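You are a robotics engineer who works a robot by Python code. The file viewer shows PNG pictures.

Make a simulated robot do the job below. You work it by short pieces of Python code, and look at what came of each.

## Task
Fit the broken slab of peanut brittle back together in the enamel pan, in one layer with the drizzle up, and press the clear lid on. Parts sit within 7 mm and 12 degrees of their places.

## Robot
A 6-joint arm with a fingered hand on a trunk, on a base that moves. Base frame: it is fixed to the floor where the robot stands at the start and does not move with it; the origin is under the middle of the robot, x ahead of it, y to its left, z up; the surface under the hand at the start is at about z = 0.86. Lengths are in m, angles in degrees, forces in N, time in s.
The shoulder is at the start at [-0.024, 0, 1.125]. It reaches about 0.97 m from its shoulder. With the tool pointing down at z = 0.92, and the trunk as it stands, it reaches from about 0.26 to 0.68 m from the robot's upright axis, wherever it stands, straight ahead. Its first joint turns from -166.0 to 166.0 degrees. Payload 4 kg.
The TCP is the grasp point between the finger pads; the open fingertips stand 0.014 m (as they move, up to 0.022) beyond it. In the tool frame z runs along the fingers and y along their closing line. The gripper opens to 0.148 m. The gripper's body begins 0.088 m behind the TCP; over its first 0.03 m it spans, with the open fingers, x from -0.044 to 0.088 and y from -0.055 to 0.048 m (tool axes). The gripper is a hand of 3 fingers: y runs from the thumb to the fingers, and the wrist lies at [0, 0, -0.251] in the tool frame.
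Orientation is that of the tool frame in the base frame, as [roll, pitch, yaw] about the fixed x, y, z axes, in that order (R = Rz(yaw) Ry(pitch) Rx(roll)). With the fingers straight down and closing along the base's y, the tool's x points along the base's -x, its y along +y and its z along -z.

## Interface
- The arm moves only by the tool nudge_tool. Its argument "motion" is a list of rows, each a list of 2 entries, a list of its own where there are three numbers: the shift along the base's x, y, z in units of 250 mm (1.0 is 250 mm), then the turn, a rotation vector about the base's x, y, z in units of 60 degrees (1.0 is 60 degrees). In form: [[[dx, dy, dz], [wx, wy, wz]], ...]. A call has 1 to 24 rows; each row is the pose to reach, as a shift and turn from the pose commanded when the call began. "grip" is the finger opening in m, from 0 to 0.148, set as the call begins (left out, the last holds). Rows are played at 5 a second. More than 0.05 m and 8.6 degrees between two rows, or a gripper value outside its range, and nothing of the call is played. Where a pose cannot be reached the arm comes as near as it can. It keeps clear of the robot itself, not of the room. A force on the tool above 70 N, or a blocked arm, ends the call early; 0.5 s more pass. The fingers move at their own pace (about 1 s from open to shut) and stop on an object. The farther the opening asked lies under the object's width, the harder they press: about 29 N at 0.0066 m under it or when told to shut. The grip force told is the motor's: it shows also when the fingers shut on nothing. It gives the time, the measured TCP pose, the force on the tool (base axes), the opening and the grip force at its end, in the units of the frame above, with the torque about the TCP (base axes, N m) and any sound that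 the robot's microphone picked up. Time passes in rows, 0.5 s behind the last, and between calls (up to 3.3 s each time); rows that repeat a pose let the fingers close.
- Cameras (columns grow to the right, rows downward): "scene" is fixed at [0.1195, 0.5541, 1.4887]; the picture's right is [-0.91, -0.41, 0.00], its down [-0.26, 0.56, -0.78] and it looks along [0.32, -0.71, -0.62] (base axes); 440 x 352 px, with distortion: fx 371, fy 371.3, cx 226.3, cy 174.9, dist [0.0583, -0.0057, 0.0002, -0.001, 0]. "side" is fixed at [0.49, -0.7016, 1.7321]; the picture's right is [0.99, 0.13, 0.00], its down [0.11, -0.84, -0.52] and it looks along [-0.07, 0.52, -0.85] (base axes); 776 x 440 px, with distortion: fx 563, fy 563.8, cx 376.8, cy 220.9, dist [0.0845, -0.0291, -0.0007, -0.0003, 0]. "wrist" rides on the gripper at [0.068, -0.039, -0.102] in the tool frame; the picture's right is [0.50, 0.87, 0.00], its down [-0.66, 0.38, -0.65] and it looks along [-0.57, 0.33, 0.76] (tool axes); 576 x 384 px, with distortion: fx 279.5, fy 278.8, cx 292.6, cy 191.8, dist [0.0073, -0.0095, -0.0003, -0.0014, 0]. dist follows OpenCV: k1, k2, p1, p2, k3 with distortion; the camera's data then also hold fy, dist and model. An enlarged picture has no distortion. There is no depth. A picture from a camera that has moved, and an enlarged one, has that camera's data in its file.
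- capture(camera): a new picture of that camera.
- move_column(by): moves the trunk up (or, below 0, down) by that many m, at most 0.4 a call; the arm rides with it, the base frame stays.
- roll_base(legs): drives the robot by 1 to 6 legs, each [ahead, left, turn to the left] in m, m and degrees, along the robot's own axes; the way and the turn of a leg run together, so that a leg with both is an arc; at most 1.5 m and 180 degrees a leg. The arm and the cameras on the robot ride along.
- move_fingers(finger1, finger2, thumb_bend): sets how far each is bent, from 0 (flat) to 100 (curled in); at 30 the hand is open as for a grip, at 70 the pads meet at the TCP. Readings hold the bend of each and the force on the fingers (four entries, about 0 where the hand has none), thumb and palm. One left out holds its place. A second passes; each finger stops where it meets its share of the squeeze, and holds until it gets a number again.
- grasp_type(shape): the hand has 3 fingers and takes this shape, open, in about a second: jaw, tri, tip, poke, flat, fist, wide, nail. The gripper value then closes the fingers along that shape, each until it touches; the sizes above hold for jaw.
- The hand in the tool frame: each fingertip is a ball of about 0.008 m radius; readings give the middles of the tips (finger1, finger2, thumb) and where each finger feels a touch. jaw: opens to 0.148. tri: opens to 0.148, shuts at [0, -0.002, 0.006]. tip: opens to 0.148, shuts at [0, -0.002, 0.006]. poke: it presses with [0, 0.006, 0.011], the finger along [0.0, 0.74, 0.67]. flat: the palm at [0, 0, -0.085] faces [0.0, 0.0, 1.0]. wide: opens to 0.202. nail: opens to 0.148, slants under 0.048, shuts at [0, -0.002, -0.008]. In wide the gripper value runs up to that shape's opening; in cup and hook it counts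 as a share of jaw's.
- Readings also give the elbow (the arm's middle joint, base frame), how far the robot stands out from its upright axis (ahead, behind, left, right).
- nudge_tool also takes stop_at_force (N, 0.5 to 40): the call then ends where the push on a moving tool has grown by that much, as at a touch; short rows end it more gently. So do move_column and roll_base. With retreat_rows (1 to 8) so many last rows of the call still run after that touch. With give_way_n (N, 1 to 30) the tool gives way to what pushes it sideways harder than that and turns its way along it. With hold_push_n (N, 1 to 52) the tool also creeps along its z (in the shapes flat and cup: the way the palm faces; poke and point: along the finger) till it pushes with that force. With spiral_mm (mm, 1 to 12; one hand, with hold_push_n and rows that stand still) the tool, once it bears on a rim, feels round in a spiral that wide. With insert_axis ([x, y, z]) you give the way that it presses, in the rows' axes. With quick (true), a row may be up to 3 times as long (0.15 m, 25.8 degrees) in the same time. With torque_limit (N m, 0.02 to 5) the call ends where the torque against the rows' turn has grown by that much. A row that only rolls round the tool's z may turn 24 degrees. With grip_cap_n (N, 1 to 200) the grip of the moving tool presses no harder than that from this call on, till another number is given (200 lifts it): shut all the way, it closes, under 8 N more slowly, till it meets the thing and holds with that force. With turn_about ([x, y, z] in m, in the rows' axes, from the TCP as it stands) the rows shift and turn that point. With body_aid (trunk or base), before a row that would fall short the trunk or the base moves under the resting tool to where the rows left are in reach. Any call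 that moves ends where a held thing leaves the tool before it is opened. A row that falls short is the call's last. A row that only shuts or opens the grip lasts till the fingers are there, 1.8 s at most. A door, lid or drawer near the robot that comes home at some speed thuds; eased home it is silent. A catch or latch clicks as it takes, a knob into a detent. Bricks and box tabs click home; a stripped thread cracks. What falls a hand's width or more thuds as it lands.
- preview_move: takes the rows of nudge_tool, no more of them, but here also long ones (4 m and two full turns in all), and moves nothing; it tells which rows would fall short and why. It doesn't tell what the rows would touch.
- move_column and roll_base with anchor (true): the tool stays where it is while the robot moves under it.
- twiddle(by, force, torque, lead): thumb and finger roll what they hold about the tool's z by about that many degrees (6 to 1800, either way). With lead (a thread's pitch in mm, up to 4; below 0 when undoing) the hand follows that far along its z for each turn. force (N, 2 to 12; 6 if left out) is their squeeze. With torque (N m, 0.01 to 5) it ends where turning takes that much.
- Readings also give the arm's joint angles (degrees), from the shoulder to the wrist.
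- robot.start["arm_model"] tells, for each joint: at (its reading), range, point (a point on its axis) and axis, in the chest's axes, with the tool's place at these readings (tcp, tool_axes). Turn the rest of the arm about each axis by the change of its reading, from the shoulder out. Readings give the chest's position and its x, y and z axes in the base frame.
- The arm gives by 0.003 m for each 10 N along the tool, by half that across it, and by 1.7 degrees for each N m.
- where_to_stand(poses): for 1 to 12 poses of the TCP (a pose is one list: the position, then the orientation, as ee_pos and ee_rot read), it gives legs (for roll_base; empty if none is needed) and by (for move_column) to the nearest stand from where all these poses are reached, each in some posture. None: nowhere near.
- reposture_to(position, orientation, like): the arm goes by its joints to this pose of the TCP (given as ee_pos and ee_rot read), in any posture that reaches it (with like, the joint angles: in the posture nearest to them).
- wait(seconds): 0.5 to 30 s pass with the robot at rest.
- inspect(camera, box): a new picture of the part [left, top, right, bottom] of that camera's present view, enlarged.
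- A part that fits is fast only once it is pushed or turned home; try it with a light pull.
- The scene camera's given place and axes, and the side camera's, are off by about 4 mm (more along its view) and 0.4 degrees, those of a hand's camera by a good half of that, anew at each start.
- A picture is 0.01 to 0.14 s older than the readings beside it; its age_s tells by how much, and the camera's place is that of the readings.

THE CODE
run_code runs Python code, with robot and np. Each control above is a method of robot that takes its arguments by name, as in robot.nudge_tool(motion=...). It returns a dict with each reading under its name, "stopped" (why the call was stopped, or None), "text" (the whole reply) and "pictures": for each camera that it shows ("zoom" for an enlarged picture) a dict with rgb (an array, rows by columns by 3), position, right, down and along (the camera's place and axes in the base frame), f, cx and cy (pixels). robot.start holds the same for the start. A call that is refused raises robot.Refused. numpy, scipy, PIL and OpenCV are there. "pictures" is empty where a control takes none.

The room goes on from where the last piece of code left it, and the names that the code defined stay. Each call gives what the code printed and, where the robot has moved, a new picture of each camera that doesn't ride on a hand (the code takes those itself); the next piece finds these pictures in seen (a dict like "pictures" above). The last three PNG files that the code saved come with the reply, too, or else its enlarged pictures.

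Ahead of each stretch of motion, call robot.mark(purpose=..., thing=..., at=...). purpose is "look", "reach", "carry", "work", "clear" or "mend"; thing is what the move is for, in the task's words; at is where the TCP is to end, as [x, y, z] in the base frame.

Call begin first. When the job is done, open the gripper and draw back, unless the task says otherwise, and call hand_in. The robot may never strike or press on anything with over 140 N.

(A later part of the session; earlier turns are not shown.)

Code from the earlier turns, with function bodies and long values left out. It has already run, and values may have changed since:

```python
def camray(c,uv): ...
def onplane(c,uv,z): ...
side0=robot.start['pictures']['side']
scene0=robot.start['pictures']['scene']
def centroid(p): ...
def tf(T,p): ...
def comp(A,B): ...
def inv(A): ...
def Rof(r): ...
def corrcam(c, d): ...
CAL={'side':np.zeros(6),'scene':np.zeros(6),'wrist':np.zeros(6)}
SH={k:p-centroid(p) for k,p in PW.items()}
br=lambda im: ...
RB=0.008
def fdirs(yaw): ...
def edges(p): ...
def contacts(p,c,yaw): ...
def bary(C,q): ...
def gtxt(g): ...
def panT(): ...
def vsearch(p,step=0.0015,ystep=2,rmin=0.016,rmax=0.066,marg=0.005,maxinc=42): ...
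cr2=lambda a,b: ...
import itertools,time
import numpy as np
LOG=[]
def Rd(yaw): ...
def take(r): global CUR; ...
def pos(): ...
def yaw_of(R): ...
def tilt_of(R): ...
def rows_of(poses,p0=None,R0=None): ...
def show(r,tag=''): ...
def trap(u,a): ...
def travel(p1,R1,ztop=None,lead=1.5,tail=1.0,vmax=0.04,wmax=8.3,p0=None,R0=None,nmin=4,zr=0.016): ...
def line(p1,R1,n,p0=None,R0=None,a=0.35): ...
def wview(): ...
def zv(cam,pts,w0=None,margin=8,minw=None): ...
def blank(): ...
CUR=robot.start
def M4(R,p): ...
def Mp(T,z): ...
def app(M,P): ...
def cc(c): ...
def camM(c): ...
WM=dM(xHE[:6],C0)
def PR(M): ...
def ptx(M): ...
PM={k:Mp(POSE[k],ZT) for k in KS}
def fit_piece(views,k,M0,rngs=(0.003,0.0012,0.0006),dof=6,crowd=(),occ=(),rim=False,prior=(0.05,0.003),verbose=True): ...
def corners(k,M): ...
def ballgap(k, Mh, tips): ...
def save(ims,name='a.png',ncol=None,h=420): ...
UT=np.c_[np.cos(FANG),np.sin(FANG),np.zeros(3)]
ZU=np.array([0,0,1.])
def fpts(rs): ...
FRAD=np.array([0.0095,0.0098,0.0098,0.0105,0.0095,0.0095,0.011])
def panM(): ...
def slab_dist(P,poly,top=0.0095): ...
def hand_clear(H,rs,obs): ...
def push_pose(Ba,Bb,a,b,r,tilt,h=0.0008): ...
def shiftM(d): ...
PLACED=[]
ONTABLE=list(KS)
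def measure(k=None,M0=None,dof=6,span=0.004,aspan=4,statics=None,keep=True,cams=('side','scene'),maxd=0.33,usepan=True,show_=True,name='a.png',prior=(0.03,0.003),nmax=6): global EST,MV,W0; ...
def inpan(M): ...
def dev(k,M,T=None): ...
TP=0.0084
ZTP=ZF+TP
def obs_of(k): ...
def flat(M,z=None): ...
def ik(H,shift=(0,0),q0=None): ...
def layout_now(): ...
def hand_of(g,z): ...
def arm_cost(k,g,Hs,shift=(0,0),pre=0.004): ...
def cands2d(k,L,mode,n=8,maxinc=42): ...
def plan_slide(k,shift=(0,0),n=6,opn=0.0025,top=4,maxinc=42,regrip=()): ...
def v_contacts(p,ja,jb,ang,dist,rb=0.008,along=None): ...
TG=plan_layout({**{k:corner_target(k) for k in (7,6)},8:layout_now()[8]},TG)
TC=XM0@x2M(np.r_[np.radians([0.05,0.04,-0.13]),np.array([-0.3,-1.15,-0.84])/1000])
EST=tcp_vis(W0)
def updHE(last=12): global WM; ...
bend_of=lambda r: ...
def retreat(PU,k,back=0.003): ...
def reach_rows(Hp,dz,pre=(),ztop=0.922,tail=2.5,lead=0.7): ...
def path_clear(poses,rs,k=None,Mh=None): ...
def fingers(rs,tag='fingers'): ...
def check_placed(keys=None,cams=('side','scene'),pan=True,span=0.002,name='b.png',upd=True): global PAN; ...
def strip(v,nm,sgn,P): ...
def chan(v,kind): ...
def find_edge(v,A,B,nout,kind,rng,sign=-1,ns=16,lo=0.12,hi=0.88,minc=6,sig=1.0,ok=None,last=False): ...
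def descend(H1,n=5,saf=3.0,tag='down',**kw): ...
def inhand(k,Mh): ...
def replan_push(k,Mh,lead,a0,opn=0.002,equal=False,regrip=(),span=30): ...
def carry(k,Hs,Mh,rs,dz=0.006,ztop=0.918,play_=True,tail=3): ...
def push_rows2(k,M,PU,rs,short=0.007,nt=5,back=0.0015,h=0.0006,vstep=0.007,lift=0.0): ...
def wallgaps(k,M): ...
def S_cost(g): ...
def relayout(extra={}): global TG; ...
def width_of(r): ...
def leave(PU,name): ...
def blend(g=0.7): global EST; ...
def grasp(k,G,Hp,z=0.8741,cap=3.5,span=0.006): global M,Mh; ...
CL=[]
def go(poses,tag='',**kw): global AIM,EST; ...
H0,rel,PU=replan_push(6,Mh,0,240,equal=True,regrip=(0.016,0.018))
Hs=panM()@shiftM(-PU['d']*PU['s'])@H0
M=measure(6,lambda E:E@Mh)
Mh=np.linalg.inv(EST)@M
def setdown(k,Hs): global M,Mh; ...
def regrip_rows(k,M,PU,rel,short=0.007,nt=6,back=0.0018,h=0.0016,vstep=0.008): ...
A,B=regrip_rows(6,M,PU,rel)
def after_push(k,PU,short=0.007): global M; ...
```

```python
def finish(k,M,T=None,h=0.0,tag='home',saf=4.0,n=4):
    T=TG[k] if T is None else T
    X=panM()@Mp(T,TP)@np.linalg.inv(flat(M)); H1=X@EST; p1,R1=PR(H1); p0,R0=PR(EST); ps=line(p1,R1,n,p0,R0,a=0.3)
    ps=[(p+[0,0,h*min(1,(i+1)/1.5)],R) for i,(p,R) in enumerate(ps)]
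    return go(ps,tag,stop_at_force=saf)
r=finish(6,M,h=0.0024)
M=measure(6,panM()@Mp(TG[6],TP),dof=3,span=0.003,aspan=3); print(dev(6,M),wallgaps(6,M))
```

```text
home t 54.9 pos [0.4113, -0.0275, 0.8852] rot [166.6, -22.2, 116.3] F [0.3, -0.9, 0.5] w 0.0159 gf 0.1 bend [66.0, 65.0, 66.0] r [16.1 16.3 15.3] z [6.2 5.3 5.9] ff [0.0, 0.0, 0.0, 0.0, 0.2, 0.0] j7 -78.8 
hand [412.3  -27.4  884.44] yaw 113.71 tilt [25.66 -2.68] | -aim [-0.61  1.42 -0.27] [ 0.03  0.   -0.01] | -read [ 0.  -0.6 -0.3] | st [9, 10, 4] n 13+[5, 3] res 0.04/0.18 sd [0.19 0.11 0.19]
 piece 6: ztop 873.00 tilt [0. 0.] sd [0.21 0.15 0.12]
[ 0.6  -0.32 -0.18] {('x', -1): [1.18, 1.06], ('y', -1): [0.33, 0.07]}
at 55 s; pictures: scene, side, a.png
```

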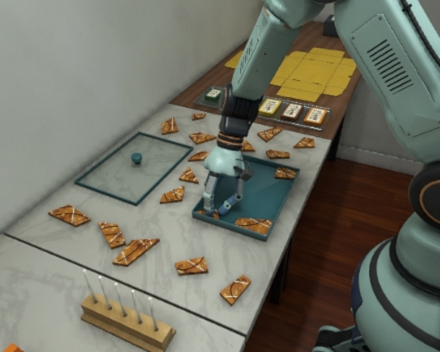

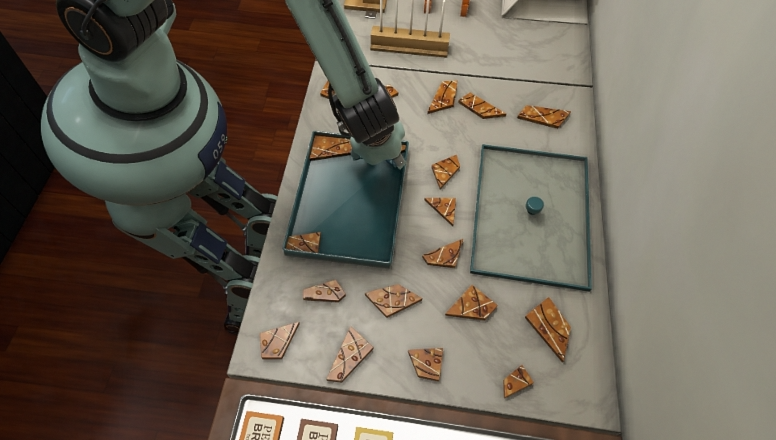

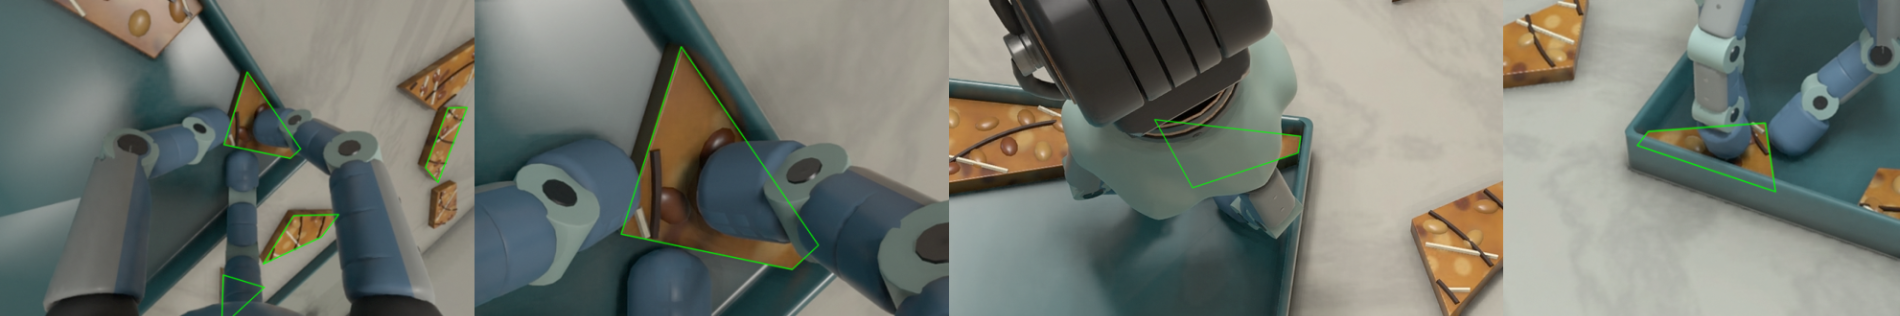

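```python
PM[6]=flat(M); PLACED.append(6); PUlast=PU; RELlast=np.array(PU['rp']); relayout()
for sh in [(0.04,0),(0.05,0),(0.06,0),(0.05,0.04),(0.06,0.04)]:
    print(sh,[ (nm,ik(M4(Rd(90),[*p,0.88]),sh)[0][[1,2,4]].round().tolist()) for nm,p in [('pick5',PM[5][:2,3]),('5',tf(panT(),np.array(TG[5][1:]))),('3',tf(panT(),np.array(TG[3][1:]))),('9',tf(panT(),np.array(TG[9][1:])))]])
out=plan_slide(5,shift=(0.055,0.02),top=6)
```

```text
5 dev [ 0.2 -1. ] 0.7 {3: 1.3, 7: 0.4, 13: 1.3, 12: 1.8, 18: 1.8, 0: 0.3}
3 dev [ 0.5 -0.3] 0.1 {9: 1.6, 13: 1.4, 5: 1.3, 0: 0.3}
9 dev [-0.2 -0.2] 0.5 {3: 1.6, 8: 1.3, 11: 1.0, 15: 1.2, 13: 1.8, 0: 1.1}
(0.04, 0) [('pick5', [69.0, 28.0, 76.0]), ('5', [15.0, 143.0, 14.0]), ('3', [16.0, 142.0, 15.0]), ('9', [20.0, 135.0, 19.0])]
(0.05, 0) [('pick5', [65.0, 37.0, 71.0]), ('5', [15.0, 145.0, 13.0]), ('3', [16.0, 143.0, 15.0]), ('9', [19.0, 137.0, 19.0])]
(0.06, 0) [('pick5', [61.0, 43.0, 68.0]), ('5', [14.0, 146.0, 12.0]), ('3', [15.0, 145.0, 14.0]), ('9', [19.0, 138.0, 18.0])]
(0.05, 0.04) [('pick5', [63.0, 41.0, 69.0]), ('5', [16.0, 143.0, 15.0]), ('3', [18.0, 140.0, 17.0]), ('9', [22.0, 132.0, 21.0])]
(0.06, 0.04) [('pick5', [60.0, 46.0, 66.0]), ('5', [15.0, 144.0, 14.0]), ('3', [17.0, 141.0, 16.0]), ('9', [21.0, 133.0, 20.0])]
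99 lead 2 yaw 228 r [45. 33. 33.] edges [3 2 0] inc [16. 40. 29.] marg [15. 37. 24.] wall 20 cone 14 bary [0.18 0.41 0.41] 
      cost 20 rp [47.3 35.4 35.5] dphi 0 tilt 12 dir 330 s 30 cone 2 w 0.41 wall 7.1 obs 3.7 mid 3.7 mg 16 pc 23.1 
      {'turn': array([ 83., 149.]), 'j7': [-97, 18, 7], 'j4': [46, 138, 136], 'j6': [66, 17, 30], 'tc': np.float64(18.3)}
103 lead 2 yaw 234 r [48. 33. 33.] edges [3 2 0] inc [22. 34. 35.] marg [13. 39. 20.] wall 17 cone 20 bary [0.19 0.44 0.37] 
      cost 20 rp [50.6 35.3 35.4] dphi 0 tilt 12 dir 325 s 28 cone 2 w 0.33 wall 3.7 obs 3.8 mid 3.8 mg 11 pc 23.1 
      {'turn': array([ 89., 149.]), 'j7': [-104, 11, 4], 'j4': [46, 139, 136], 'j6': [66, 16, 30], 'tc': np.float64(11.0)}
107 lead 1 yaw 108 r [33. 33. 45.] edges [2 0 3] inc [40. 29. 16.] marg [37. 24. 15.] wall 20 cone 14 bary [0.41 0.41 0.18] 
      cost 21 rp [35.4 35.5 47.3] dphi 0 tilt 12 dir 330 s 34 cone 2 w 0.41 wall 7.1 obs 3.7 mid 3.7 mg 16 pc 26.1 
      {'turn': array([ 37., 149.]), 'j7': [23, 138, 127], 'j4': [46, 138, 136], 'j6': [66, 17, 30], 'tc': np.float64(19.3)}
109 lead 1 yaw 114 r [33. 33. 48.] edges [2 0 3] inc [34. 35. 22.] marg [39. 20. 13.] wall 17 cone 20 bary [0.44 0.37 0.19] 
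      cost 20 rp [35.3 35.4 50.6] dphi 0 tilt 12 dir 325 s 30 cone 2 w 0.33 wall 3.7 obs 3.8 mid 3.8 mg 11 pc 24.7 
      {'turn': array([ 31., 149.]), 'j7': [16, 131, 123], 'j4': [46, 139, 136], 'j6': [66, 17, 30], 'tc': np.float64(11.8)}
109 lead 2 yaw 228 r [32. 32. 32.] edges [3 2 0] inc [16. 40. 29.] marg [16. 37. 38.] wall 34 cone 14 bary [-0.11  0.57  0.54] 
      cost 24 rp [34.1 34.1 34.1] dphi -6 tilt 12 dir 320 s 26 cone 2 w 0.28 wall 21.9 obs 2.8 mid 2.8 mg 11 pc 20.3 
      {'turn': array([ 83., 149.]), 'j7': [-97, 19, 14], 'j4': [52, 138, 134], 'j6': [63, 17, 31], 'tc': np.float64(16.4)}
111 lead 2 yaw 232 r [31. 31. 31.] edges [3 2 0] inc [20. 36. 33.] marg [15. 34. 38.] wall 33 cone 16 bary [-0.15  0.58  0.57] 
      cost 25 rp [33.9 33.9 33.9] dphi -12 tilt 12 dir 330 s 30 cone 4 w 0.37 wall 23.1 obs 2.7 mid 2.7 mg 9 pc 23.1 
      {'turn': array([ 87., 149.]), 'j7': [-101, 17, 15], 'j4': [53, 136, 134], 'j6': [62, 18, 31], 'tc': np.float64(12.2)}
at 55 s; pictures: none, as the robot has not moved
```

```python
L=layout_now(); S=vsearch(tf(L[5],SH[5])); import collections
print(collections.Counter(tuple(sorted(j)) for j in S['j']))
for g in cands2d(5,L,'slide',12): print(round(g['cost']),g['lead'],gtxt(g))
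blank()
```

```text
Counter({(np.int64(0), np.int64(1), np.int64(2)): 8435, (np.int64(0), np.int64(2), np.int64(3)): 3181, (np.int64(1), np.int64(2), np.int64(3)): 2})
64 1 yaw 112 r [31. 31. 31.] edges [2 0 3] inc [36. 33. 20.] marg [34. 38. 15.] wall 33 cone 16 bary [ 0.58  0.57 -0.15]
65 1 yaw 108 r [32. 32. 32.] edges [2 0 3] inc [40. 29. 16.] marg [37. 38. 16.] wall 34 cone 14 bary [ 0.57  0.54 -0.11]
79 0 yaw 0 r [31. 31. 31.] edges [0 3 2] inc [41. 28. 28.] marg [37.  7. 27.] wall 33 cone 28 bary [ 0.63 -0.22  0.58]
55 1 yaw 114 r [33. 33. 48.] edges [2 0 3] inc [34. 35. 22.] marg [39. 20. 13.] wall 17 cone 20 bary [0.44 0.37 0.19]
58 1 yaw 108 r [33. 33. 45.] edges [2 0 3] inc [40. 29. 16.] marg [37. 24. 15.] wall 20 cone 14 bary [0.41 0.41 0.18]
62 0 yaw 0 r [40. 49. 27.] edges [0 3 2] inc [41. 28. 28.] marg [13. 11. 44.] wall 10 cone 32 bary [0.36 0.18 0.46]
64 0 yaw 4 r [45. 66. 16.] edges [1 3 2] inc [27. 32. 24.] marg [ 5. 15. 33.] wall -8 cone 12 bary [0.32 0.35 0.33]
68 0 yaw 10 r [48. 65. 16.] edges [1 3 2] inc [21. 38. 18.] marg [ 5.  7. 40.] wall -8 cone 20 bary [0.3  0.29 0.41]
at 55 s; pictures: z.png
```

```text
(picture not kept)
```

```python
_vs=vsearch
def cone_fast(C,n):
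    N=len(C); best=np.full(N,60.); a1=np.arctan2(-n[:,0,1],-n[:,0,0]); a2=np.arctan2(-n[:,1,1],-n[:,1,0]); d1=C[:,0]-C[:,2]; d2=C[:,1]-C[:,2]
    g=np.radians(np.arange(-26,27,2.0))
    for t1 in g:
        u1=np.c_[np.cos(a1+t1),np.sin(a1+t1)]; A=a2[:,None]+g; u2=np.stack([np.cos(A),np.sin(A)],-1)
        m=-cr2(d1,u1)[:,None]/(cr2(d2[:,None],u2)+1e-12); f3=-(u1[:,None]+m[...,None]*u2); m3=np.linalg.norm(f3,axis=-1)+1e-12
        t3=np.arccos(np.clip((f3*-n[:,2][:,None]).sum(-1)/m3,-1,1)); mx=np.maximum(np.maximum(m,m3),1); mn=np.minimum(np.minimum(m,m3),1)
        val=np.degrees(np.maximum(np.maximum(abs(t1),abs(g))[None],t3)); val=np.where((m>0)&(mx<3.2*mn),val,60); best=np.minimum(best,val.min(1))
    return best
def vsearch(p,maxinc=66,**kw):
    S=_vs(p,maxinc=66,step=0.002,ystep=3,rmin=0.015,**kw)
    keep=(S['bary'].min(1)>-0.05)|(S['spread']<0.0003); S={k:v[keep] for k,v in S.items()}
    S['cone']=cone_fast(S['C'],S['n'])
    S['cost']=1.8*S['cone']+0.3*S['inc'].max(1)+70*np.maximum(0,0.18-S['bary'].min(1))+100*S['spread']+10*(S['spread']>0.0003)+2000*np.maximum(0,0.011-S['marg'].min(1))
    S['gc']=S['cost'].copy(); return S
def S_cost(g): return g['gc']
def gtxt(g): return f"yaw {g['yaw']} r {np.round(g['r']*1000)} edges {g['j']} inc {np.round(g['inc'])} marg {np.round(g['marg']*1000)} cone {g['cone']:.0f} bary {np.round(g['bary'],2)}"
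t0=time.time(); out=plan_slide(5,shift=(0.055,0.02),top=5,regrip=(0.02,)); print(time.time()-t0)
```

```text
70 lead 2 yaw 207 r [32. 34. 39.] edges [2 2 0] inc [59. 61.  8.] marg [13. 19. 25.] cone 6 bary [0.33 0.19 0.47] 
      cost 19 rp [34.9 36.3 41.9] dphi 0 tilt 10 dir 295 s 24 cone 3 w 0.45 wall 5.6 obs 2.5 mid 2.5 mg 11 pc 10.5 
      {'turn': array([ 62., 149.]), 'j7': [-76, 32, 20], 'j4': [39, 141, 138], 'j6': [70, 16, 27], 'tc': np.float64(51.2)}
70 lead 2 yaw 210 r [32. 28. 42.] edges [2 2 0] inc [62. 58. 11.] marg [14. 24. 22.] cone 6 bary [0.35 0.18 0.47] 
      cost 19 rp [34.3 30.2 44.2] dphi 0 tilt 10 dir 300 s 24 cone 2 w 0.46 wall 8.0 obs 2.6 mid 2.6 mg 11 pc 12.3 
      {'turn': array([ 65., 149.]), 'j7': [-79, 29, 17], 'j4': [38, 140, 138], 'j6': [70, 16, 27], 'tc': np.float64(51.0)}
78 lead 2 yaw 231 r [47. 34. 32.] edges [3 2 0] inc [19. 37. 32.] marg [16. 38. 22.] cone 14 bary [0.18 0.43 0.39] 
      cost 19 rp [49.1 36.3 34.5] dphi 0 tilt 12 dir 320 s 26 cone 3 w 0.34 wall 5.8 obs 3.6 mid 3.6 mg 14 pc 20.3 
      {'turn': array([ 86., 149.]), 'j7': [-101, 14, 5], 'j4': [46, 140, 136], 'j6': [66, 16, 30], 'tc': np.float64(13.9)}
79 lead 1 yaw 90 r [28. 42. 32.] edges [2 0 2] inc [58. 11. 62.] marg [24. 22. 14.] cone 6 bary [0.18 0.47 0.35] 
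      cost 19 rp [30.2 44.2 34.3] dphi 0 tilt 10 dir 300 s 26 cone 2 w 0.46 wall 8.0 obs 2.6 mid 2.6 mg 11 pc 13.3 
      {'turn': array([ 55., 149.]), 'j7': [41, 148, 137], 'j4': [38, 140, 138], 'j6': [70, 16, 27], 'tc': np.float64(43.1)}
79 lead 1 yaw 87 r [34. 39. 32.] edges [2 0 2] inc [61.  8. 59.] marg [19. 25. 13.] cone 6 bary [0.19 0.47 0.33] 
      cost 20 rp [36.3 41.9 34.9] dphi 0 tilt 10 dir 295 s 26 cone 3 w 0.45 wall 5.6 obs 2.5 mid 2.5 mg 11 pc 11.3 
      {'turn': array([ 58., 149.]), 'j7': [44, 151, 140], 'j4': [39, 141, 138], 'j6': [70, 16, 27], 'tc': np.float64(42.9)}
18.98276686668396
at 55 s; pictures: none, as the robot has not moved
```

```python
def jaw_equal(p,marg=0.005):
    e,n,L=edges(p); out=[]; cen=centroid(p)
    for i in range(len(p)):
        yaw=(np.degrees(np.arctan2(-n[i,1],-n[i,0]))+270)%120; D=fdirs(np.radians(yaw))
        for t in np.arange(0.01,L[i]-0.01,0.0015):
            q=p[i]+e[i]*t+RB*n[i]; dn=-n@n[i]; rr=np.where(dn>1e-6,(((p-q)*n).sum(1)+RB)/np.maximum(dn,1e-6),np.inf); r=rr.min()/1.5; c=q-n[i]*r/2
            g=contacts(p,c,np.radians(yaw))
            if g is None or np.ptp(g['r'])>0.0002 or g['marg'].min()<marg or g['inc'].max()>66 or r<0.015: continue
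            out.append(dict(c=c,yaw=round(yaw,2),r=g['r'],j=g['j'],B=g['B'],inc=g['inc'],marg=g['marg'],D=D,n=g['n'],C=g['C'],bary=bary(g['C'],cen),spread=0.,cost=0.))
    return out
def vsearch(p,maxinc=66,**kw):
    S=_vs(p,maxinc=66,step=0.002,ystep=3,rmin=0.015,**kw); J=jaw_equal(p)
    if J: S={k:np.concatenate([v.astype(float) if k=='yaw' else v,np.array([g[k] for g in J])]) for k,v in S.items()}
    keep=(S['bary'].min(1)>-0.05)|(S['spread']<0.0003); S={k:v[keep] for k,v in S.items()}
    S['cone']=cone_fast(S['C'],S['n'])
    S['cost']=1.8*S['cone']+0.3*S['inc'].max(1)+70*np.maximum(0,0.18-S['bary'].min(1))+100*S['spread']+10*(S['spread']>0.0003)+2000*np.maximum(0,0.011-S['marg'].min(1))
    S['gc']=S['cost'].copy(); return S
out=plan_slide(5,shift=(0.055,0.02),top=4,n=3)
```

```text
67 lead 2 yaw 207.73000000000002 r [38. 38. 38.] edges [2 2 0] inc [60. 60.  9.] marg [10. 13. 23.] cone 6 bary [0.36 0.18 0.47] 
      cost 25 rp [40.1 40.1 40.1] dphi 0 tilt 10 dir 300 s 24 cone 2 w 0.41 wall 1.8 obs 2.6 mid 2.6 mg 8 pc 12.3 
      {'turn': array([ 62., 149.]), 'j7': [-77, 31, 19], 'j4': [37, 141, 139], 'j6': [71, 15, 26], 'tc': np.float64(49.4)}
70 lead 2 yaw 207.0 r [32. 34. 39.] edges [2 2 0] inc [59. 61.  8.] marg [13. 19. 25.] cone 6 bary [0.33 0.19 0.47] 
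      cost 19 rp [34.9 36.3 41.9] dphi 0 tilt 10 dir 295 s 24 cone 3 w 0.45 wall 5.6 obs 2.5 mid 2.5 mg 11 pc 10.5 
      {'turn': array([ 62., 149.]), 'j7': [-76, 32, 20], 'j4': [39, 141, 138], 'j6': [70, 16, 27], 'tc': np.float64(51.2)}
70 lead 2 yaw 210.0 r [32. 28. 42.] edges [2 2 0] inc [62. 58. 11.] marg [14. 24. 22.] cone 6 bary [0.35 0.18 0.47] 
      cost 19 rp [34.3 30.2 44.2] dphi 0 tilt 10 dir 300 s 24 cone 2 w 0.46 wall 8.0 obs 2.6 mid 2.6 mg 11 pc 12.3 
      {'turn': array([ 65., 149.]), 'j7': [-79, 29, 17], 'j4': [38, 140, 138], 'j6': [70, 16, 27], 'tc': np.float64(51.0)}
75 lead 1 yaw 87.73 r [38. 38. 38.] edges [2 0 2] inc [60.  9. 60.] marg [13. 23. 10.] cone 6 bary [0.18 0.47 0.36] 
      cost 26 rp [40.1 40.1 40.1] dphi 0 tilt 10 dir 300 s 26 cone 2 w 0.41 wall 1.8 obs 2.6 mid 2.6 mg 8 pc 13.3 
      {'turn': array([ 58., 149.]), 'j7': [43, 151, 139], 'j4': [37, 141, 139], 'j6': [71, 16, 26], 'tc': np.float64(42.0)}
at 55 s; pictures: none, as the robot has not moved
```

```python
k=5; c_,G,PU,info=out[0]; Hp=info['Hp']; print(ptx(Hp))
print('leg feet',np.round(onplane(cc(scene0),[[277,303],[287,288],[332,160]],0.0),3))
def tri(u1,u2):
    a,b=cc(side0),cc(scene0); d1,d2=camray(a,u1)[0],camray(b,u2)[0]; t=np.linalg.lstsq(np.c_[d1,-d2],b['position']-a['position'],rcond=None)[0]; return np.round((a['position']+t[0]*d1+b['position']+t[1]*d2)/2,3),round(np.linalg.norm(a['position']+t[0]*d1-b['position']-t[1]*d2),3)
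print('knee?',tri([242,290],[326,335]),tri([262,212],[326,335]),'chest badge',tri([216,150],[356,305]))
a=robot.inspect(camera='scene',box=[240,220,405,352])['pictures']['zoom']; b=robot.inspect(camera='side',box=[130,120,330,350])['pictures']['zoom']
save([br(a['rgb']),br(b['rgb'])],h=500); print(CUR['stands out'])
```

```text
[728.81 127.34 875.33] yaw 176.13 tilt [0. 0.]
leg feet [[ 0.313 -0.423  0.   ]
 [ 0.294 -0.517  0.   ]
 [ 0.313 -1.626  0.   ]]
knee? (array([ 0.078, -0.133,  0.388]), np.float64(0.03)) (array([ 0.107, -0.008,  0.575]), np.float64(0.021)) chest badge (array([0.053, 0.015, 0.774]), np.float64(0.011))
[0.464, 0.278, 0.353, 0.26]
at 55 s; pictures: a.png
```

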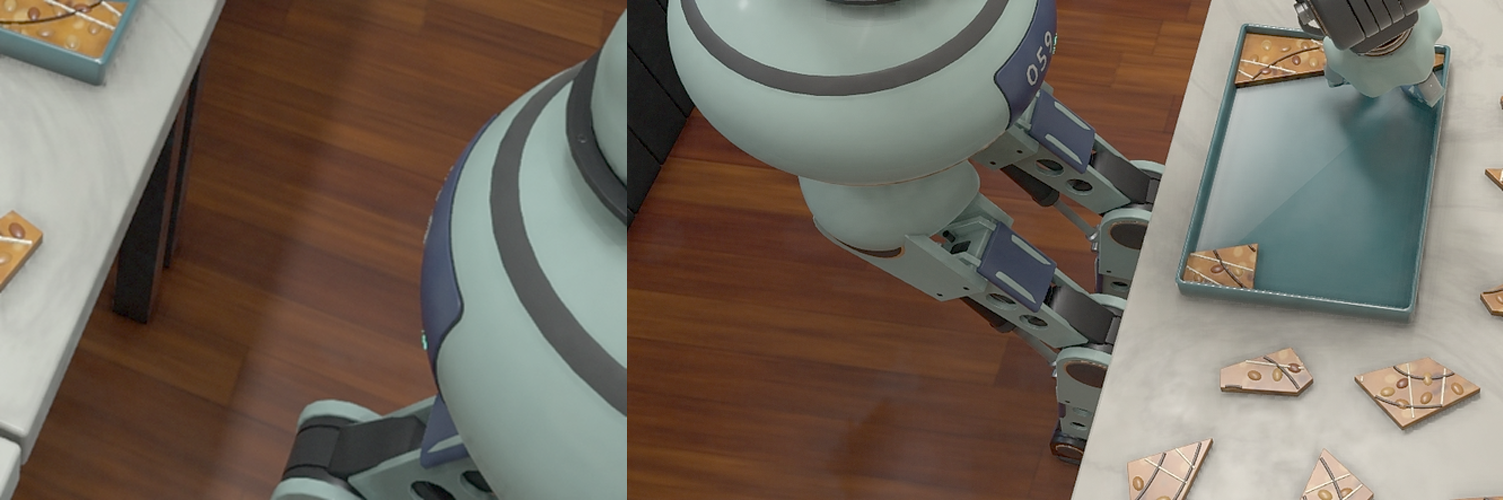

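```python
sh=np.array([0.055,0.02,0]); p1,R1=PR(Hp)
pre=leave(PUlast,'piece of brittle (6)')[:3]
poses=pre+travel(p1-sh+[0,0,0.085],R1,lead=0,tail=0,p0=pre[-1][0],R0=pre[-1][1],zr=0.012); print(len(poses),path_clear(poses,RELlast))
robot.mark(purpose='reach',thing='far piece of brittle (5)',at=[float(x) for x in p1])
r=go(poses,'toward5')
b0=np.array(CUR['robot x, y, heading']); e0=pos()
r=take(robot.roll_base(legs=[[0.055,0.02,0]])); show(r,'base'); print(r['robot x, y, heading'],r['chest position'],r['chest axes'],pos()-e0)
EST=WM@M4(Rof(CUR),CUR['ee_pos']); AIM=EST.copy()
measure(); check_placed()
```

```text
14 [  4   7  14  23  25  39  53  69  88 112 135 156 167 171]
toward5 t 58.1 pos [0.675, 0.1051, 0.9614] rot [179.8, 0.0, 175.9] F [0.4, -0.6, 0.7] w 0.0148 gf 0.0 bend [66.0, 66.0, 66.0] r [15.5 16.3 15.3] z [6.3 5.3 5.9] ff [0.0, 0.0, 0.0, 0.1, 0.0, 0.0] j7 -77.1 
base t 59.4 pos [0.7296, 0.1265, 0.9599] rot [179.8, 0.1, 175.9] F [0.4, -0.2, -0.5] w 0.0148 gf 0.0 bend [66.0, 66.0, 66.0] r [15.5 16.3 15.3] z [6.3 5.3 5.9] ff [0.0, 0.1, 0.0, 0.0, 0.0, 0.0] j7 -77.1 
[0.0546, 0.0194, 0.1] [-0.0001, 0.0202, 1.1283] [[0.9911, 0.0009, -0.1329], [-0.0009, 1.0, -0.0002], [0.1329, 0.0003, 0.9911]] [ 0.0546  0.0214 -0.0015]
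hand [731.28 127.52 960.1 ] yaw 176.03 tilt [ 0.14 -0.04] | -aim [ 1.72 -0.19  0.37] [-0.06  0.07  0.13] | -read [1.  0.  0.4] | st [5] n 3+[0, 0] res 0.03/0.06 sd [0.32 0.19 0.44]
pan: n 29 sides [0, 1, 2, 3] res 0.043 moved [-0.03 -0.04  0.01] []
8 dev [-0.07 -0.07 -0.05] change [-0.05 -0.03 -0.04] n 7 [0, 1, 2, 3] res 0.07/0.38 
7 dev [-0.08 -0.   -0.04] change [-0.03  0.04 -0.03] n 7 [0, 1, 2, 3] res 0.06/0.20 
6 dev [-0.05 -0.1   0.03] change [ 0.   -0.07  0.04] n 7 [0, 2, 3] res 0.08/0.19
at 59 s; pictures: scene, side, a.png, b.png
```

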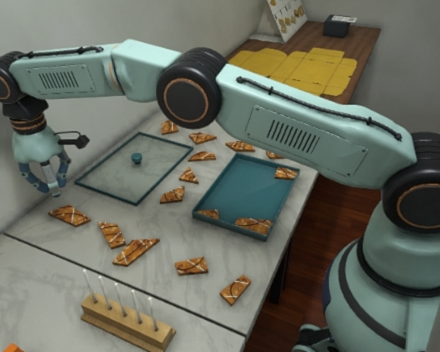

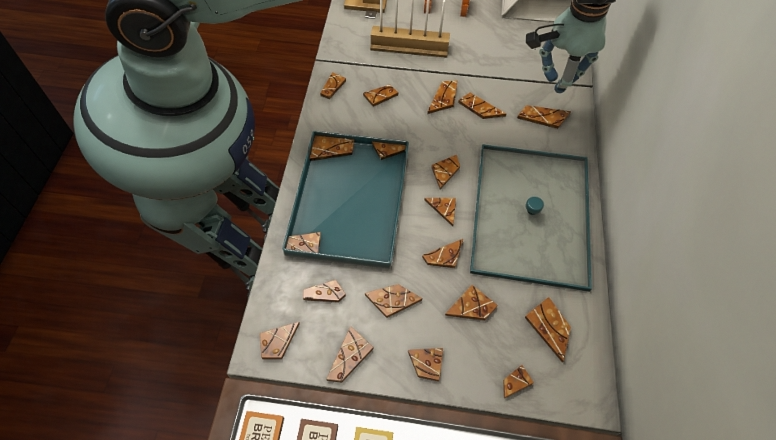

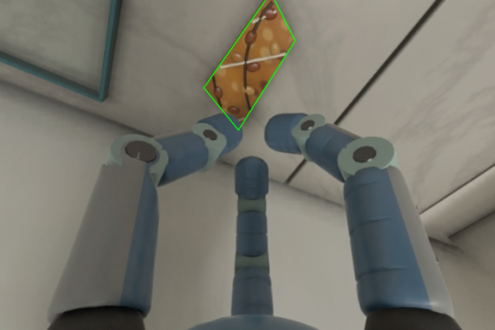

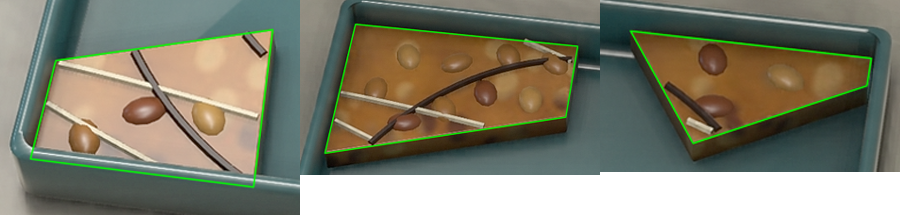

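```python
blend(); p0,R0=PR(EST)
r=go(line(p1+[0,0,0.013],R1,6,p0,R0,a=0.45),'over',grip=width_of(G['r'][0]+0.006))
measure(show_=False)
grasp(5,G,Hp,z=0.8737,cap=4)
```

```text
over t 60.9 pos [0.7263, 0.1273, 0.8885] rot [179.7, 0.1, 175.9] F [1.0, -0.2, -0.3] w 0.0699 gf 0.0 bend [51.0, 51.0, 51.0] r [43.9 44.2 42.3] z [7.2 5.7 5.7] ff [0.1, 0.0, 0.0, 0.1, 0.1, 0.0] j7 -77.0 
hand [728.28 127.67 888.28] yaw 175.98 tilt [ 0.15 -0.04] | -aim [-0.53  0.33 -0.04] [ 0.15 -0.04 -0.15] | -read [ 1.1 -0.4  0.4] | st [5] n 3+[0, 0] res 0.06/0.10 sd [0.33 0.1  0.36]
down t 62.3 pos [0.7276, 0.1242, 0.8758] rot [179.7, 0.1, 175.9] F [-0.7, -0.3, -0.1] w 0.07 gf 0.1 bend [51.0, 51.0, 51.0] r [43.9 44.2 42.3] z [7.2 5.7 5.7] ff [0.4, 0.2, 0.0, 0.0, 0.0, 0.0] j7 -77.1 
close t 63.4 pos [0.7276, 0.1243, 0.8759] rot [179.9, 0.1, 175.9] F [-0.3, -0.1, 2.1] w 0.0507 gf 4.3 bend [57.0, 57.0, 56.0] r [32.6 31.1 35.2] z [6.6 4.9 6. ] ff [2.7, 2.7, 0.0, 0.1, 7.5, 0.1] j7 -77.0 
hand [729.39 126.15 875.76] yaw 175.88 tilt [ 0.08 -0.03] | -aim [ 0.59 -1.19  2.06] [ 0.08 -0.03 -0.25] | -read [ 0.7 -0.1  0.4] | st [] n 0+[3, 9] res 0.03/0.10 sd [0.42 0.13 0.41]
 piece 5: ztop 869.22 tilt [ 0.28 -0.19] sd [0.29 0.14 0.12 0.1  0.08 0.09]
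in hand [ 5.06 -7.01  6.52] [-1.7979e+02  1.5000e-01  1.7679e+02] tips (array([6.  , 5.82, 6.72]), array([-0.12,  1.45,  0.61]))
shift [ 0.88 -0.03  0.1 ] -0.9
at 63 s; pictures: scene, side, a.png
```

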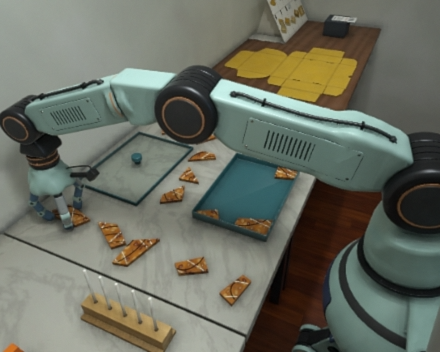

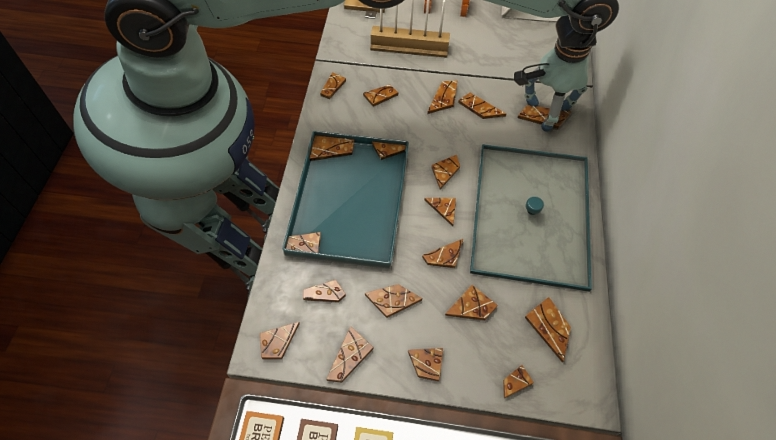

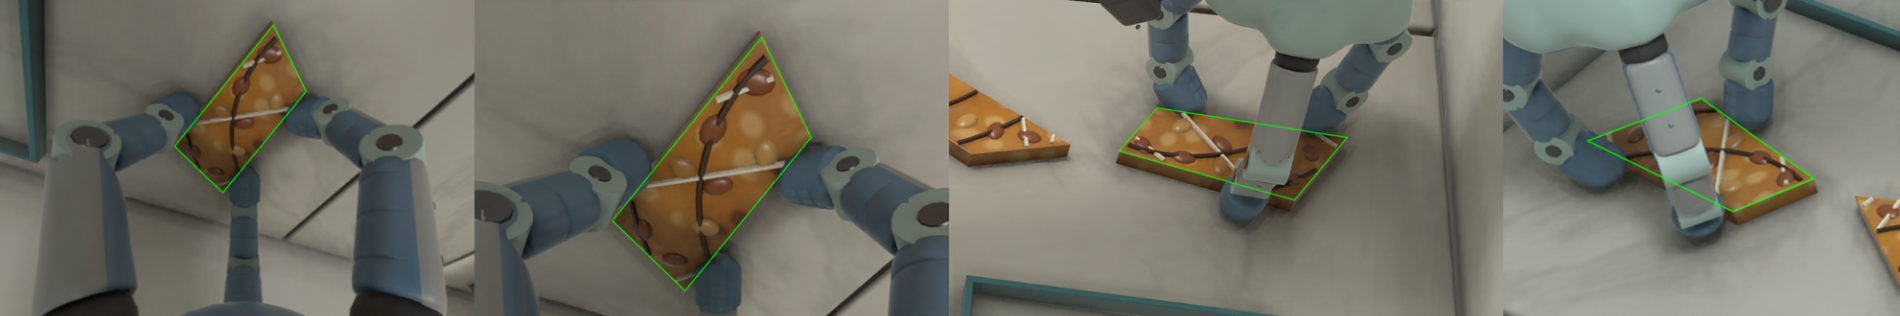

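```python
EST=AIM.copy(); r=go([PR(EST)]*8,'seat',hold_push_n=5); print(r['text'].split('\n')[-1])
M=measure(5,M,span=0.003,aspan=3); Mh=np.linalg.inv(EST)@M; inhand(5,Mh); print(r.get('touch'),r.get('mean force'))
```

```text
seat t 65.2 pos [0.7276, 0.1243, 0.8756] rot [-179.9, 0.2, 176.0] F [1.1, 0.6, 4.9] w 0.0514 gf 3.6 bend [57.0, 57.0, 56.0] r [33.1 32.5 35.2] z [4.7 5.3 6. ] ff [4.2, 3.2, 0.0, 0.0, 10.6, 0.0] j7 -76.9 
chest axes: [[0.9913, 0.0009, -0.1319], [-0.0009, 1.0, 0.0], [0.1319, 0.0001, 0.9913]]
hand [729.58 126.27 875.37] yaw 175.96 tilt [-0.18 -0.12] | -aim [ 0.77 -1.07  1.67] [-0.18 -0.12 -0.17] | -read [1.  0.  0.4] | st [] n 0+[3, 9] res 0.03/0.08 sd [0.41 0.13 0.39]
 piece 5: ztop 869.21 tilt [ 0.13 -0.19] sd [0.3  0.14 0.12 0.1  0.08 0.09]
in hand [ 5.04 -7.18  6.17] [-1.7969e+02  7.0000e-02  1.7693e+02] tips (array([6.42, 5.59, 6.54]), array([1.35, 0.71, 0.32]))
[[0.0285, 0.0125, 0.0062], [-0.0262, 0.0111, 0.0049], [0.0001, -0.0321, 0.0095]] [-0.02, -0.24, 4.51]
at 65 s; pictures: scene, side, a.png
```

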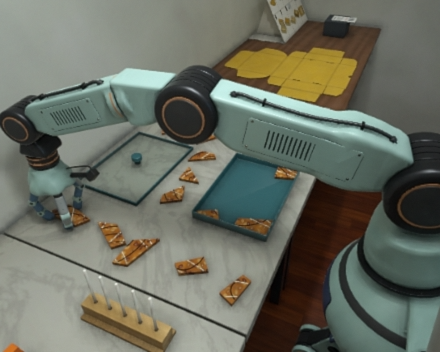

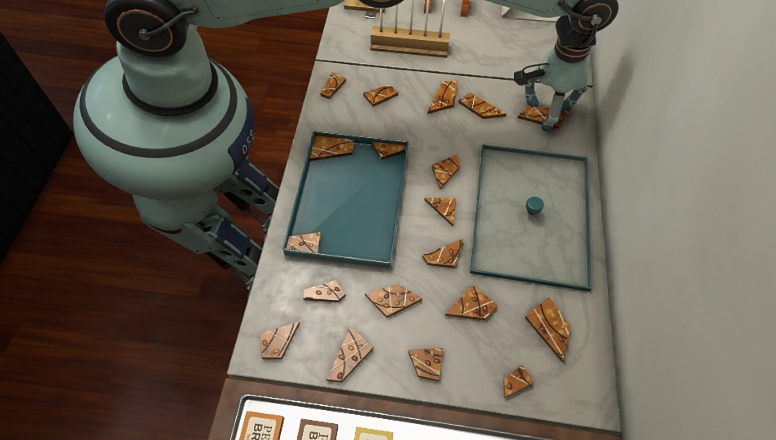

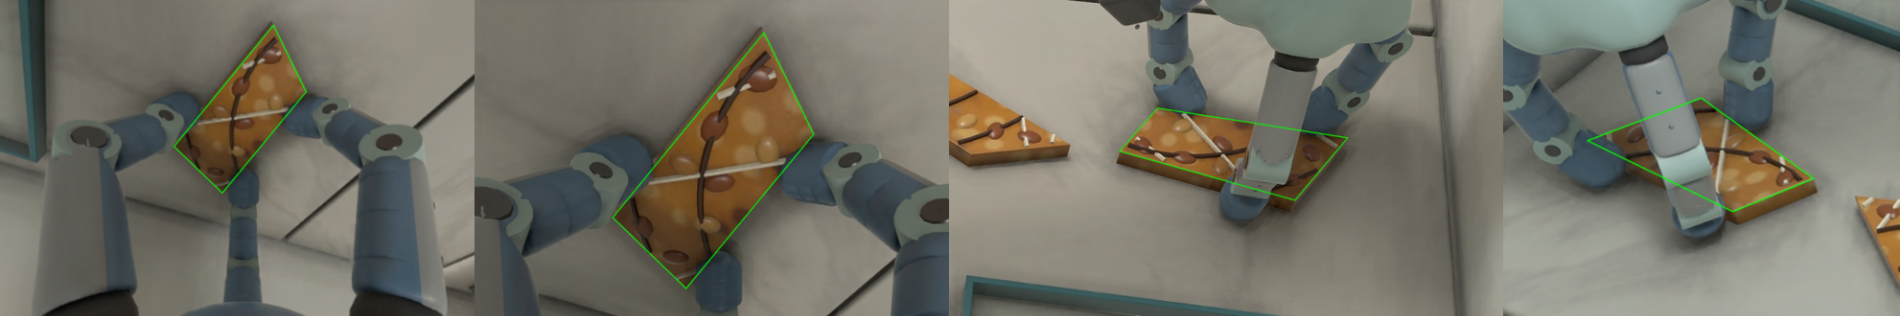

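```python
robot.mark(purpose='carry',thing='piece of brittle (5) into the pan',at=[0.32,-0.09,0.879]); ONTABLE.remove(5)
p0,R0=PR(EST); r=go(line(p0+[-0.002,0,0.026],R0,3,p0,R0,a=0.35),'lift')
M=measure(5,lambda E:E@Mh,span=0.003,aspan=3); Mh=np.linalg.inv(EST)@M; inhand(5,Mh); print(r.get('touch'))
```

```text
lift t 66.2 pos [0.7261, 0.1256, 0.8994] rot [-179.9, 0.1, 176.0] F [0.0, -0.7, 0.0] w 0.0514 gf 4.4 bend [57.0, 57.0, 56.0] r [33.1 32.5 35.2] z [4.7 5.3 6. ] ff [3.8, 3.2, 0.1, 0.1, 6.7, 0.0] j7 -76.8 
hand [726.84 127.12 900.44] yaw 176.05 tilt [-0.14 -0.1 ] | -aim [-0.74  0.86 -0.93] [0.04 0.02 0.09] | -read [-0.1  0.1  0.5] | st [] n 0+[3, 9] res 0.02/0.13 sd [0.4  0.13 0.39]
 piece 5: ztop 893.78 tilt [ 0.71 -0.55] sd [0.28 0.13 0.12 0.1  0.08 0.09]
in hand [ 4.74 -7.36  6.67] [-179.15    0.44  176.8 ] tips (array([6.67, 5.71, 6.41]), array([1.73, 0.78, 1.06]))
[[0.0277, 0.0108, 0.006], [-0.0262, 0.0106, 0.0047], [-0.0016, -0.0284, 0.0057]]
at 66 s; pictures: scene, side, a.png
```

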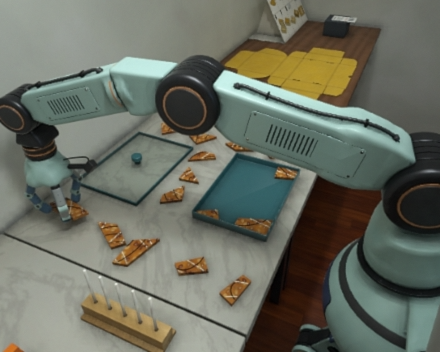

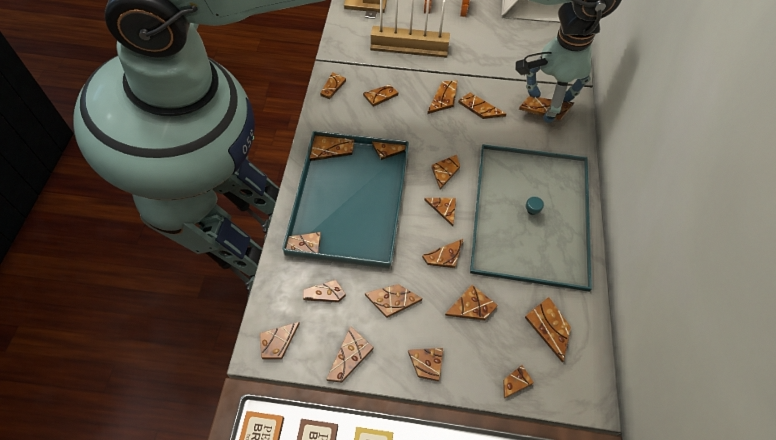

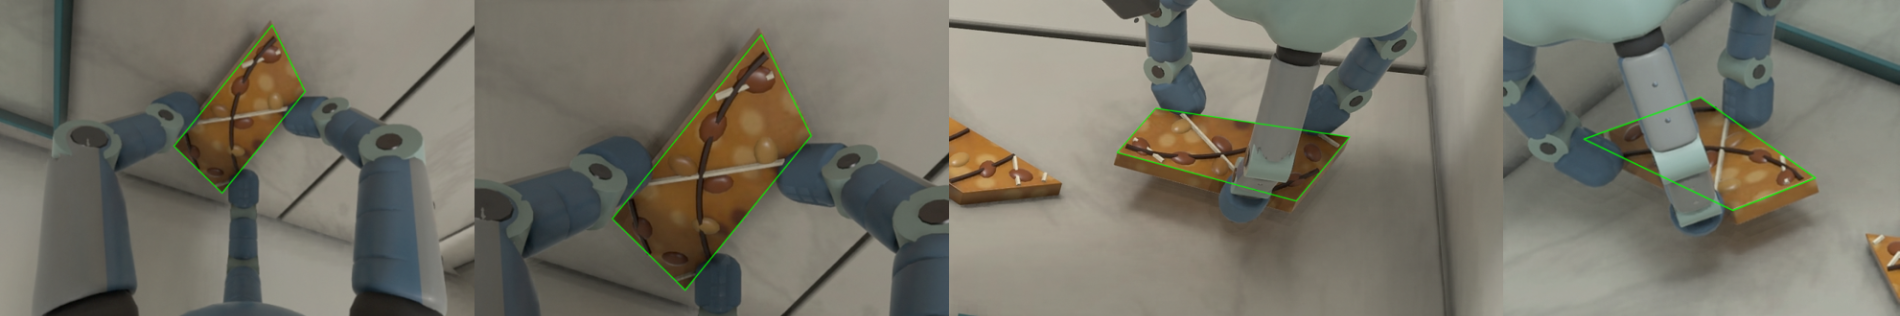

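```python
def held_precise(k,Mh):
    # piece against the hand camera only
    w=wview(); w['D']=EST@TC@np.linalg.inv(camM(corrcam(w,CAL['wrist']))); v=zv('wrist',corners(k,EST@Mh),w,margin=15); v['D']=w['D']
    Mx,info=fit_piece([v],k,EST@Mh,rngs=(0.001,0.0005),prior=(0.02,0.002),verbose=False); X=np.linalg.inv(EST)@Mx; inhand(k,X); return X
Xa=held_precise(5,Mh)
H0,rel,PU=replan_push(5,Mh,2,295,equal=True,opn=0.004,regrip=(0.03,))
Hs=panM()@shiftM(-PU['d']*PU['s'])@H0
p0,R0=PR(EST); full=travel(Hs[:3,3]+[0,0,0.006],PR(Hs)[1],ztop=0.917,lead=0,tail=2.5,p0=p0,R0=R0,zr=0.010); print(len(full))
r=go(line(p0+[-0.012,-0.004,0.012],R0,4,p0,R0,a=0.4),'rise',grip_cap_n=2.5)
M=measure(5,lambda E:E@Mh,span=0.003,aspan=3); Mh=np.linalg.inv(EST)@M; inhand(5,Mh); print(r.get('touch')); Xb=held_precise(5,Xa)
```

```text
in hand [ 4.43 -7.3   6.89] [-178.87    0.35  176.68] tips (array([6.66, 5.57, 6.54]), array([1.78, 0.94, 1.43]))
touch radii [39.7 38.1 36.9] [2 2 0] marg [ 8. 14. 23.] release [42.1 42.1 42.1]
cost 29 rp [30. 30. 30.] dphi 0 tilt 14 dir 300 s 26 cone 2 w 0.40 wall 8.1 obs 3.7 mid 6.7 mg 16 pc 13.3
22
rise t 67.3 pos [0.7157, 0.1201, 0.9098] rot [-179.9, 0.1, 176.0] F [-0.4, 0.5, -0.4] w 0.0508 gf 2.3 bend [57.0, 57.0, 56.0] r [33.1 32.5 34.7] z [6.8 5.3 7.4] ff [2.6, 2.3, 0.1, 0.0, 4.6, 0.0] j7 -77.1 
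hand [715.8  121.81 910.42] yaw 175.98 tilt [-0.2  -0.13] | -aim [ 0.96 -1.32 -2.02] [-0.07 -0.03 -0.07] | -read [ 0.4 -0.1  0.1] | st [] n 0+[3, 9] res 0.02/0.10 sd [0.39 0.12 0.38]
 piece 5: ztop 903.22 tilt [ 0.53 -0.49] sd [0.29 0.13 0.12 0.1  0.08 0.09]
in hand [ 4.51 -7.42  7.22] [-179.26    0.35  176.68] tips (array([6.45, 5.7 , 5.88]), array([0.2 , 1.42, 0.15]))
[[0.028, 0.0109, 0.0061], [-0.0267, 0.011, 0.0054], [-0.0005, -0.0296, 0.0075]]
in hand [ 4.17 -7.38  7.4 ] [-178.75    0.19  176.58] tips (array([6.45, 5.61, 5.99]), array([0.08, 1.5 , 0.59]))
at 67 s; pictures: scene, side, a.png
```

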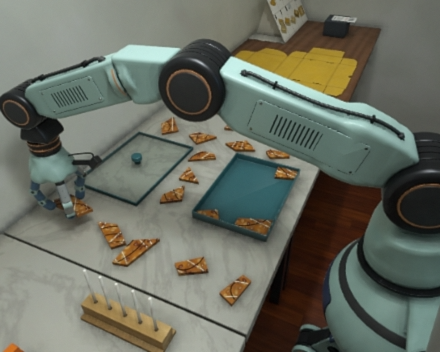

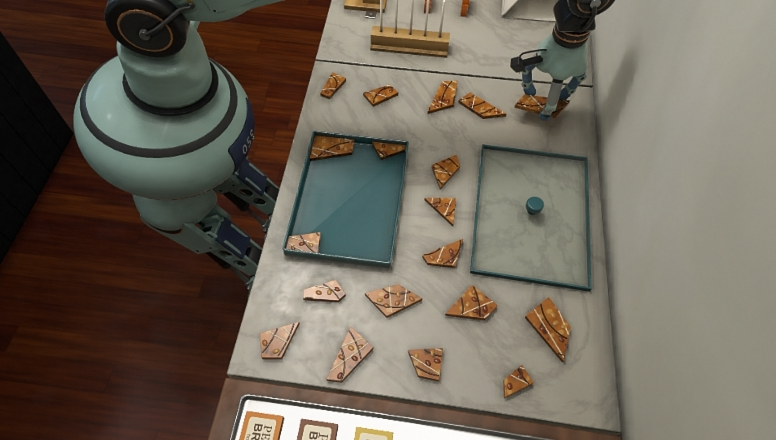

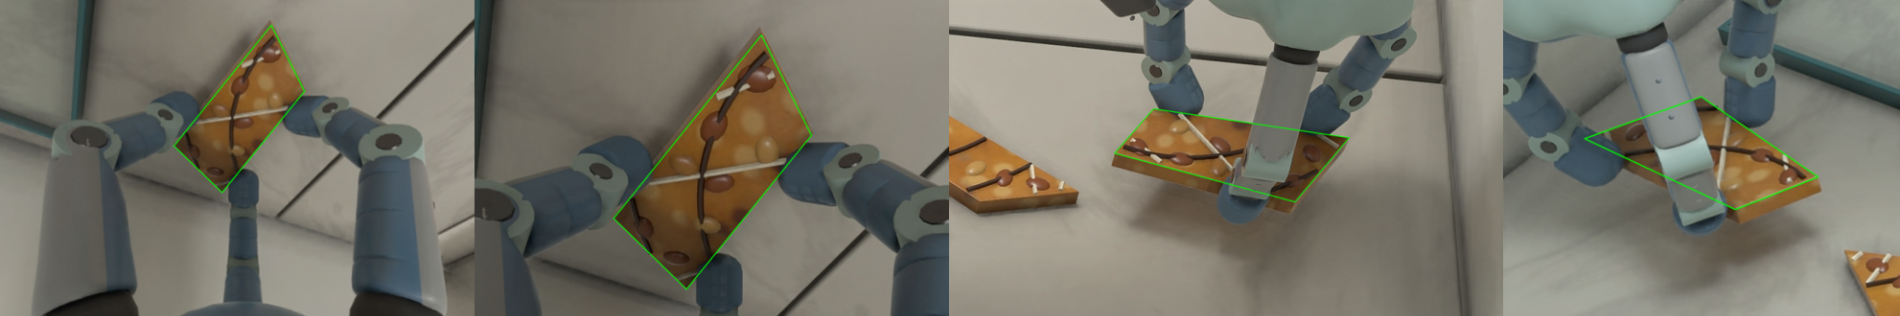

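```python
H0,rel,PU=replan_push(5,Mh,2,295,equal=True,opn=0.004,regrip=(0.03,))
Hs=panM()@shiftM(-PU['d']*(PU['s']+0.006))@H0; blend(0.5)
p0,R0=PR(EST); path=travel(Hs[:3,3]+[0,0,0.004],PR(Hs)[1],ztop=0.912,lead=0,tail=2.5,p0=p0,R0=R0,zr=0.010,vmax=0.055,wmax=16); print(len(path),path_clear(path,rel,5,Mh),ik(Hs)[0].round())
r=go(path,'carry',quick=True,grip_cap_n=1.8)
M=measure(5,lambda E:E@Mh,span=0.005,aspan=5); Mh=np.linalg.inv(EST)@M; inhand(5,Mh); print(dev(5,M),r.get('touch'))
```

```text
touch radii [39.4 38.1 36.9] [2 2 0] marg [ 8. 14. 23.] release [41.8 41.8 41.8]
cost 29 rp [30. 30. 30.] dphi 0 tilt 14 dir 300 s 26 cone 2 w 0.40 wall 8.2 obs 3.7 mid 6.7 mg 16 pc 13.3
14 [153 146 117  83  48  17  14  13  13  24  23  19  16  16] [ 22.  17. 140.  10.  16.  30.]
carry t 70.5 pos [0.3242, -0.1005, 0.883] rot [180.0, 0.1, 28.1] F [-0.8, -0.6, -0.5] w 0.0506 gf 1.6 bend [57.0, 57.0, 56.0] r [33.1 32.6 34.7] z [6.8 6.9 7.4] ff [1.9, 1.7, 0.0, 0.1, 3.4, 0.1] j7 29.8 
hand [324.7  -99.57 883.29] yaw 28.12 tilt [ 0.1 -0.1] | -aim [-1.25  0.95 -0.8 ] [ 0.1  -0.1   0.33] | -read [-0.8 -0.   0.5] | st [8, 12] n 11+[3, 8] res 0.04/0.13 sd [0.2  0.2  0.25]
 piece 5: ztop 877.03 tilt [-0.31 -0.44] sd [0.24 0.21 0.12 0.08 0.1  0.09]
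in hand [ 5.17 -7.12  6.28] [-1.7947e+02 -8.0000e-02  1.7640e+02] tips (array([6.25, 6.12, 6.13]), array([-0.79, -0.78, -0.85]))
[-15.44  26.81   0.61] [[0.0278, 0.0115, 0.0058], [-0.0267, 0.0127, 0.0063], [-0.0014, -0.0288, 0.0071]]
at 71 s; pictures: scene, side, a.png
```

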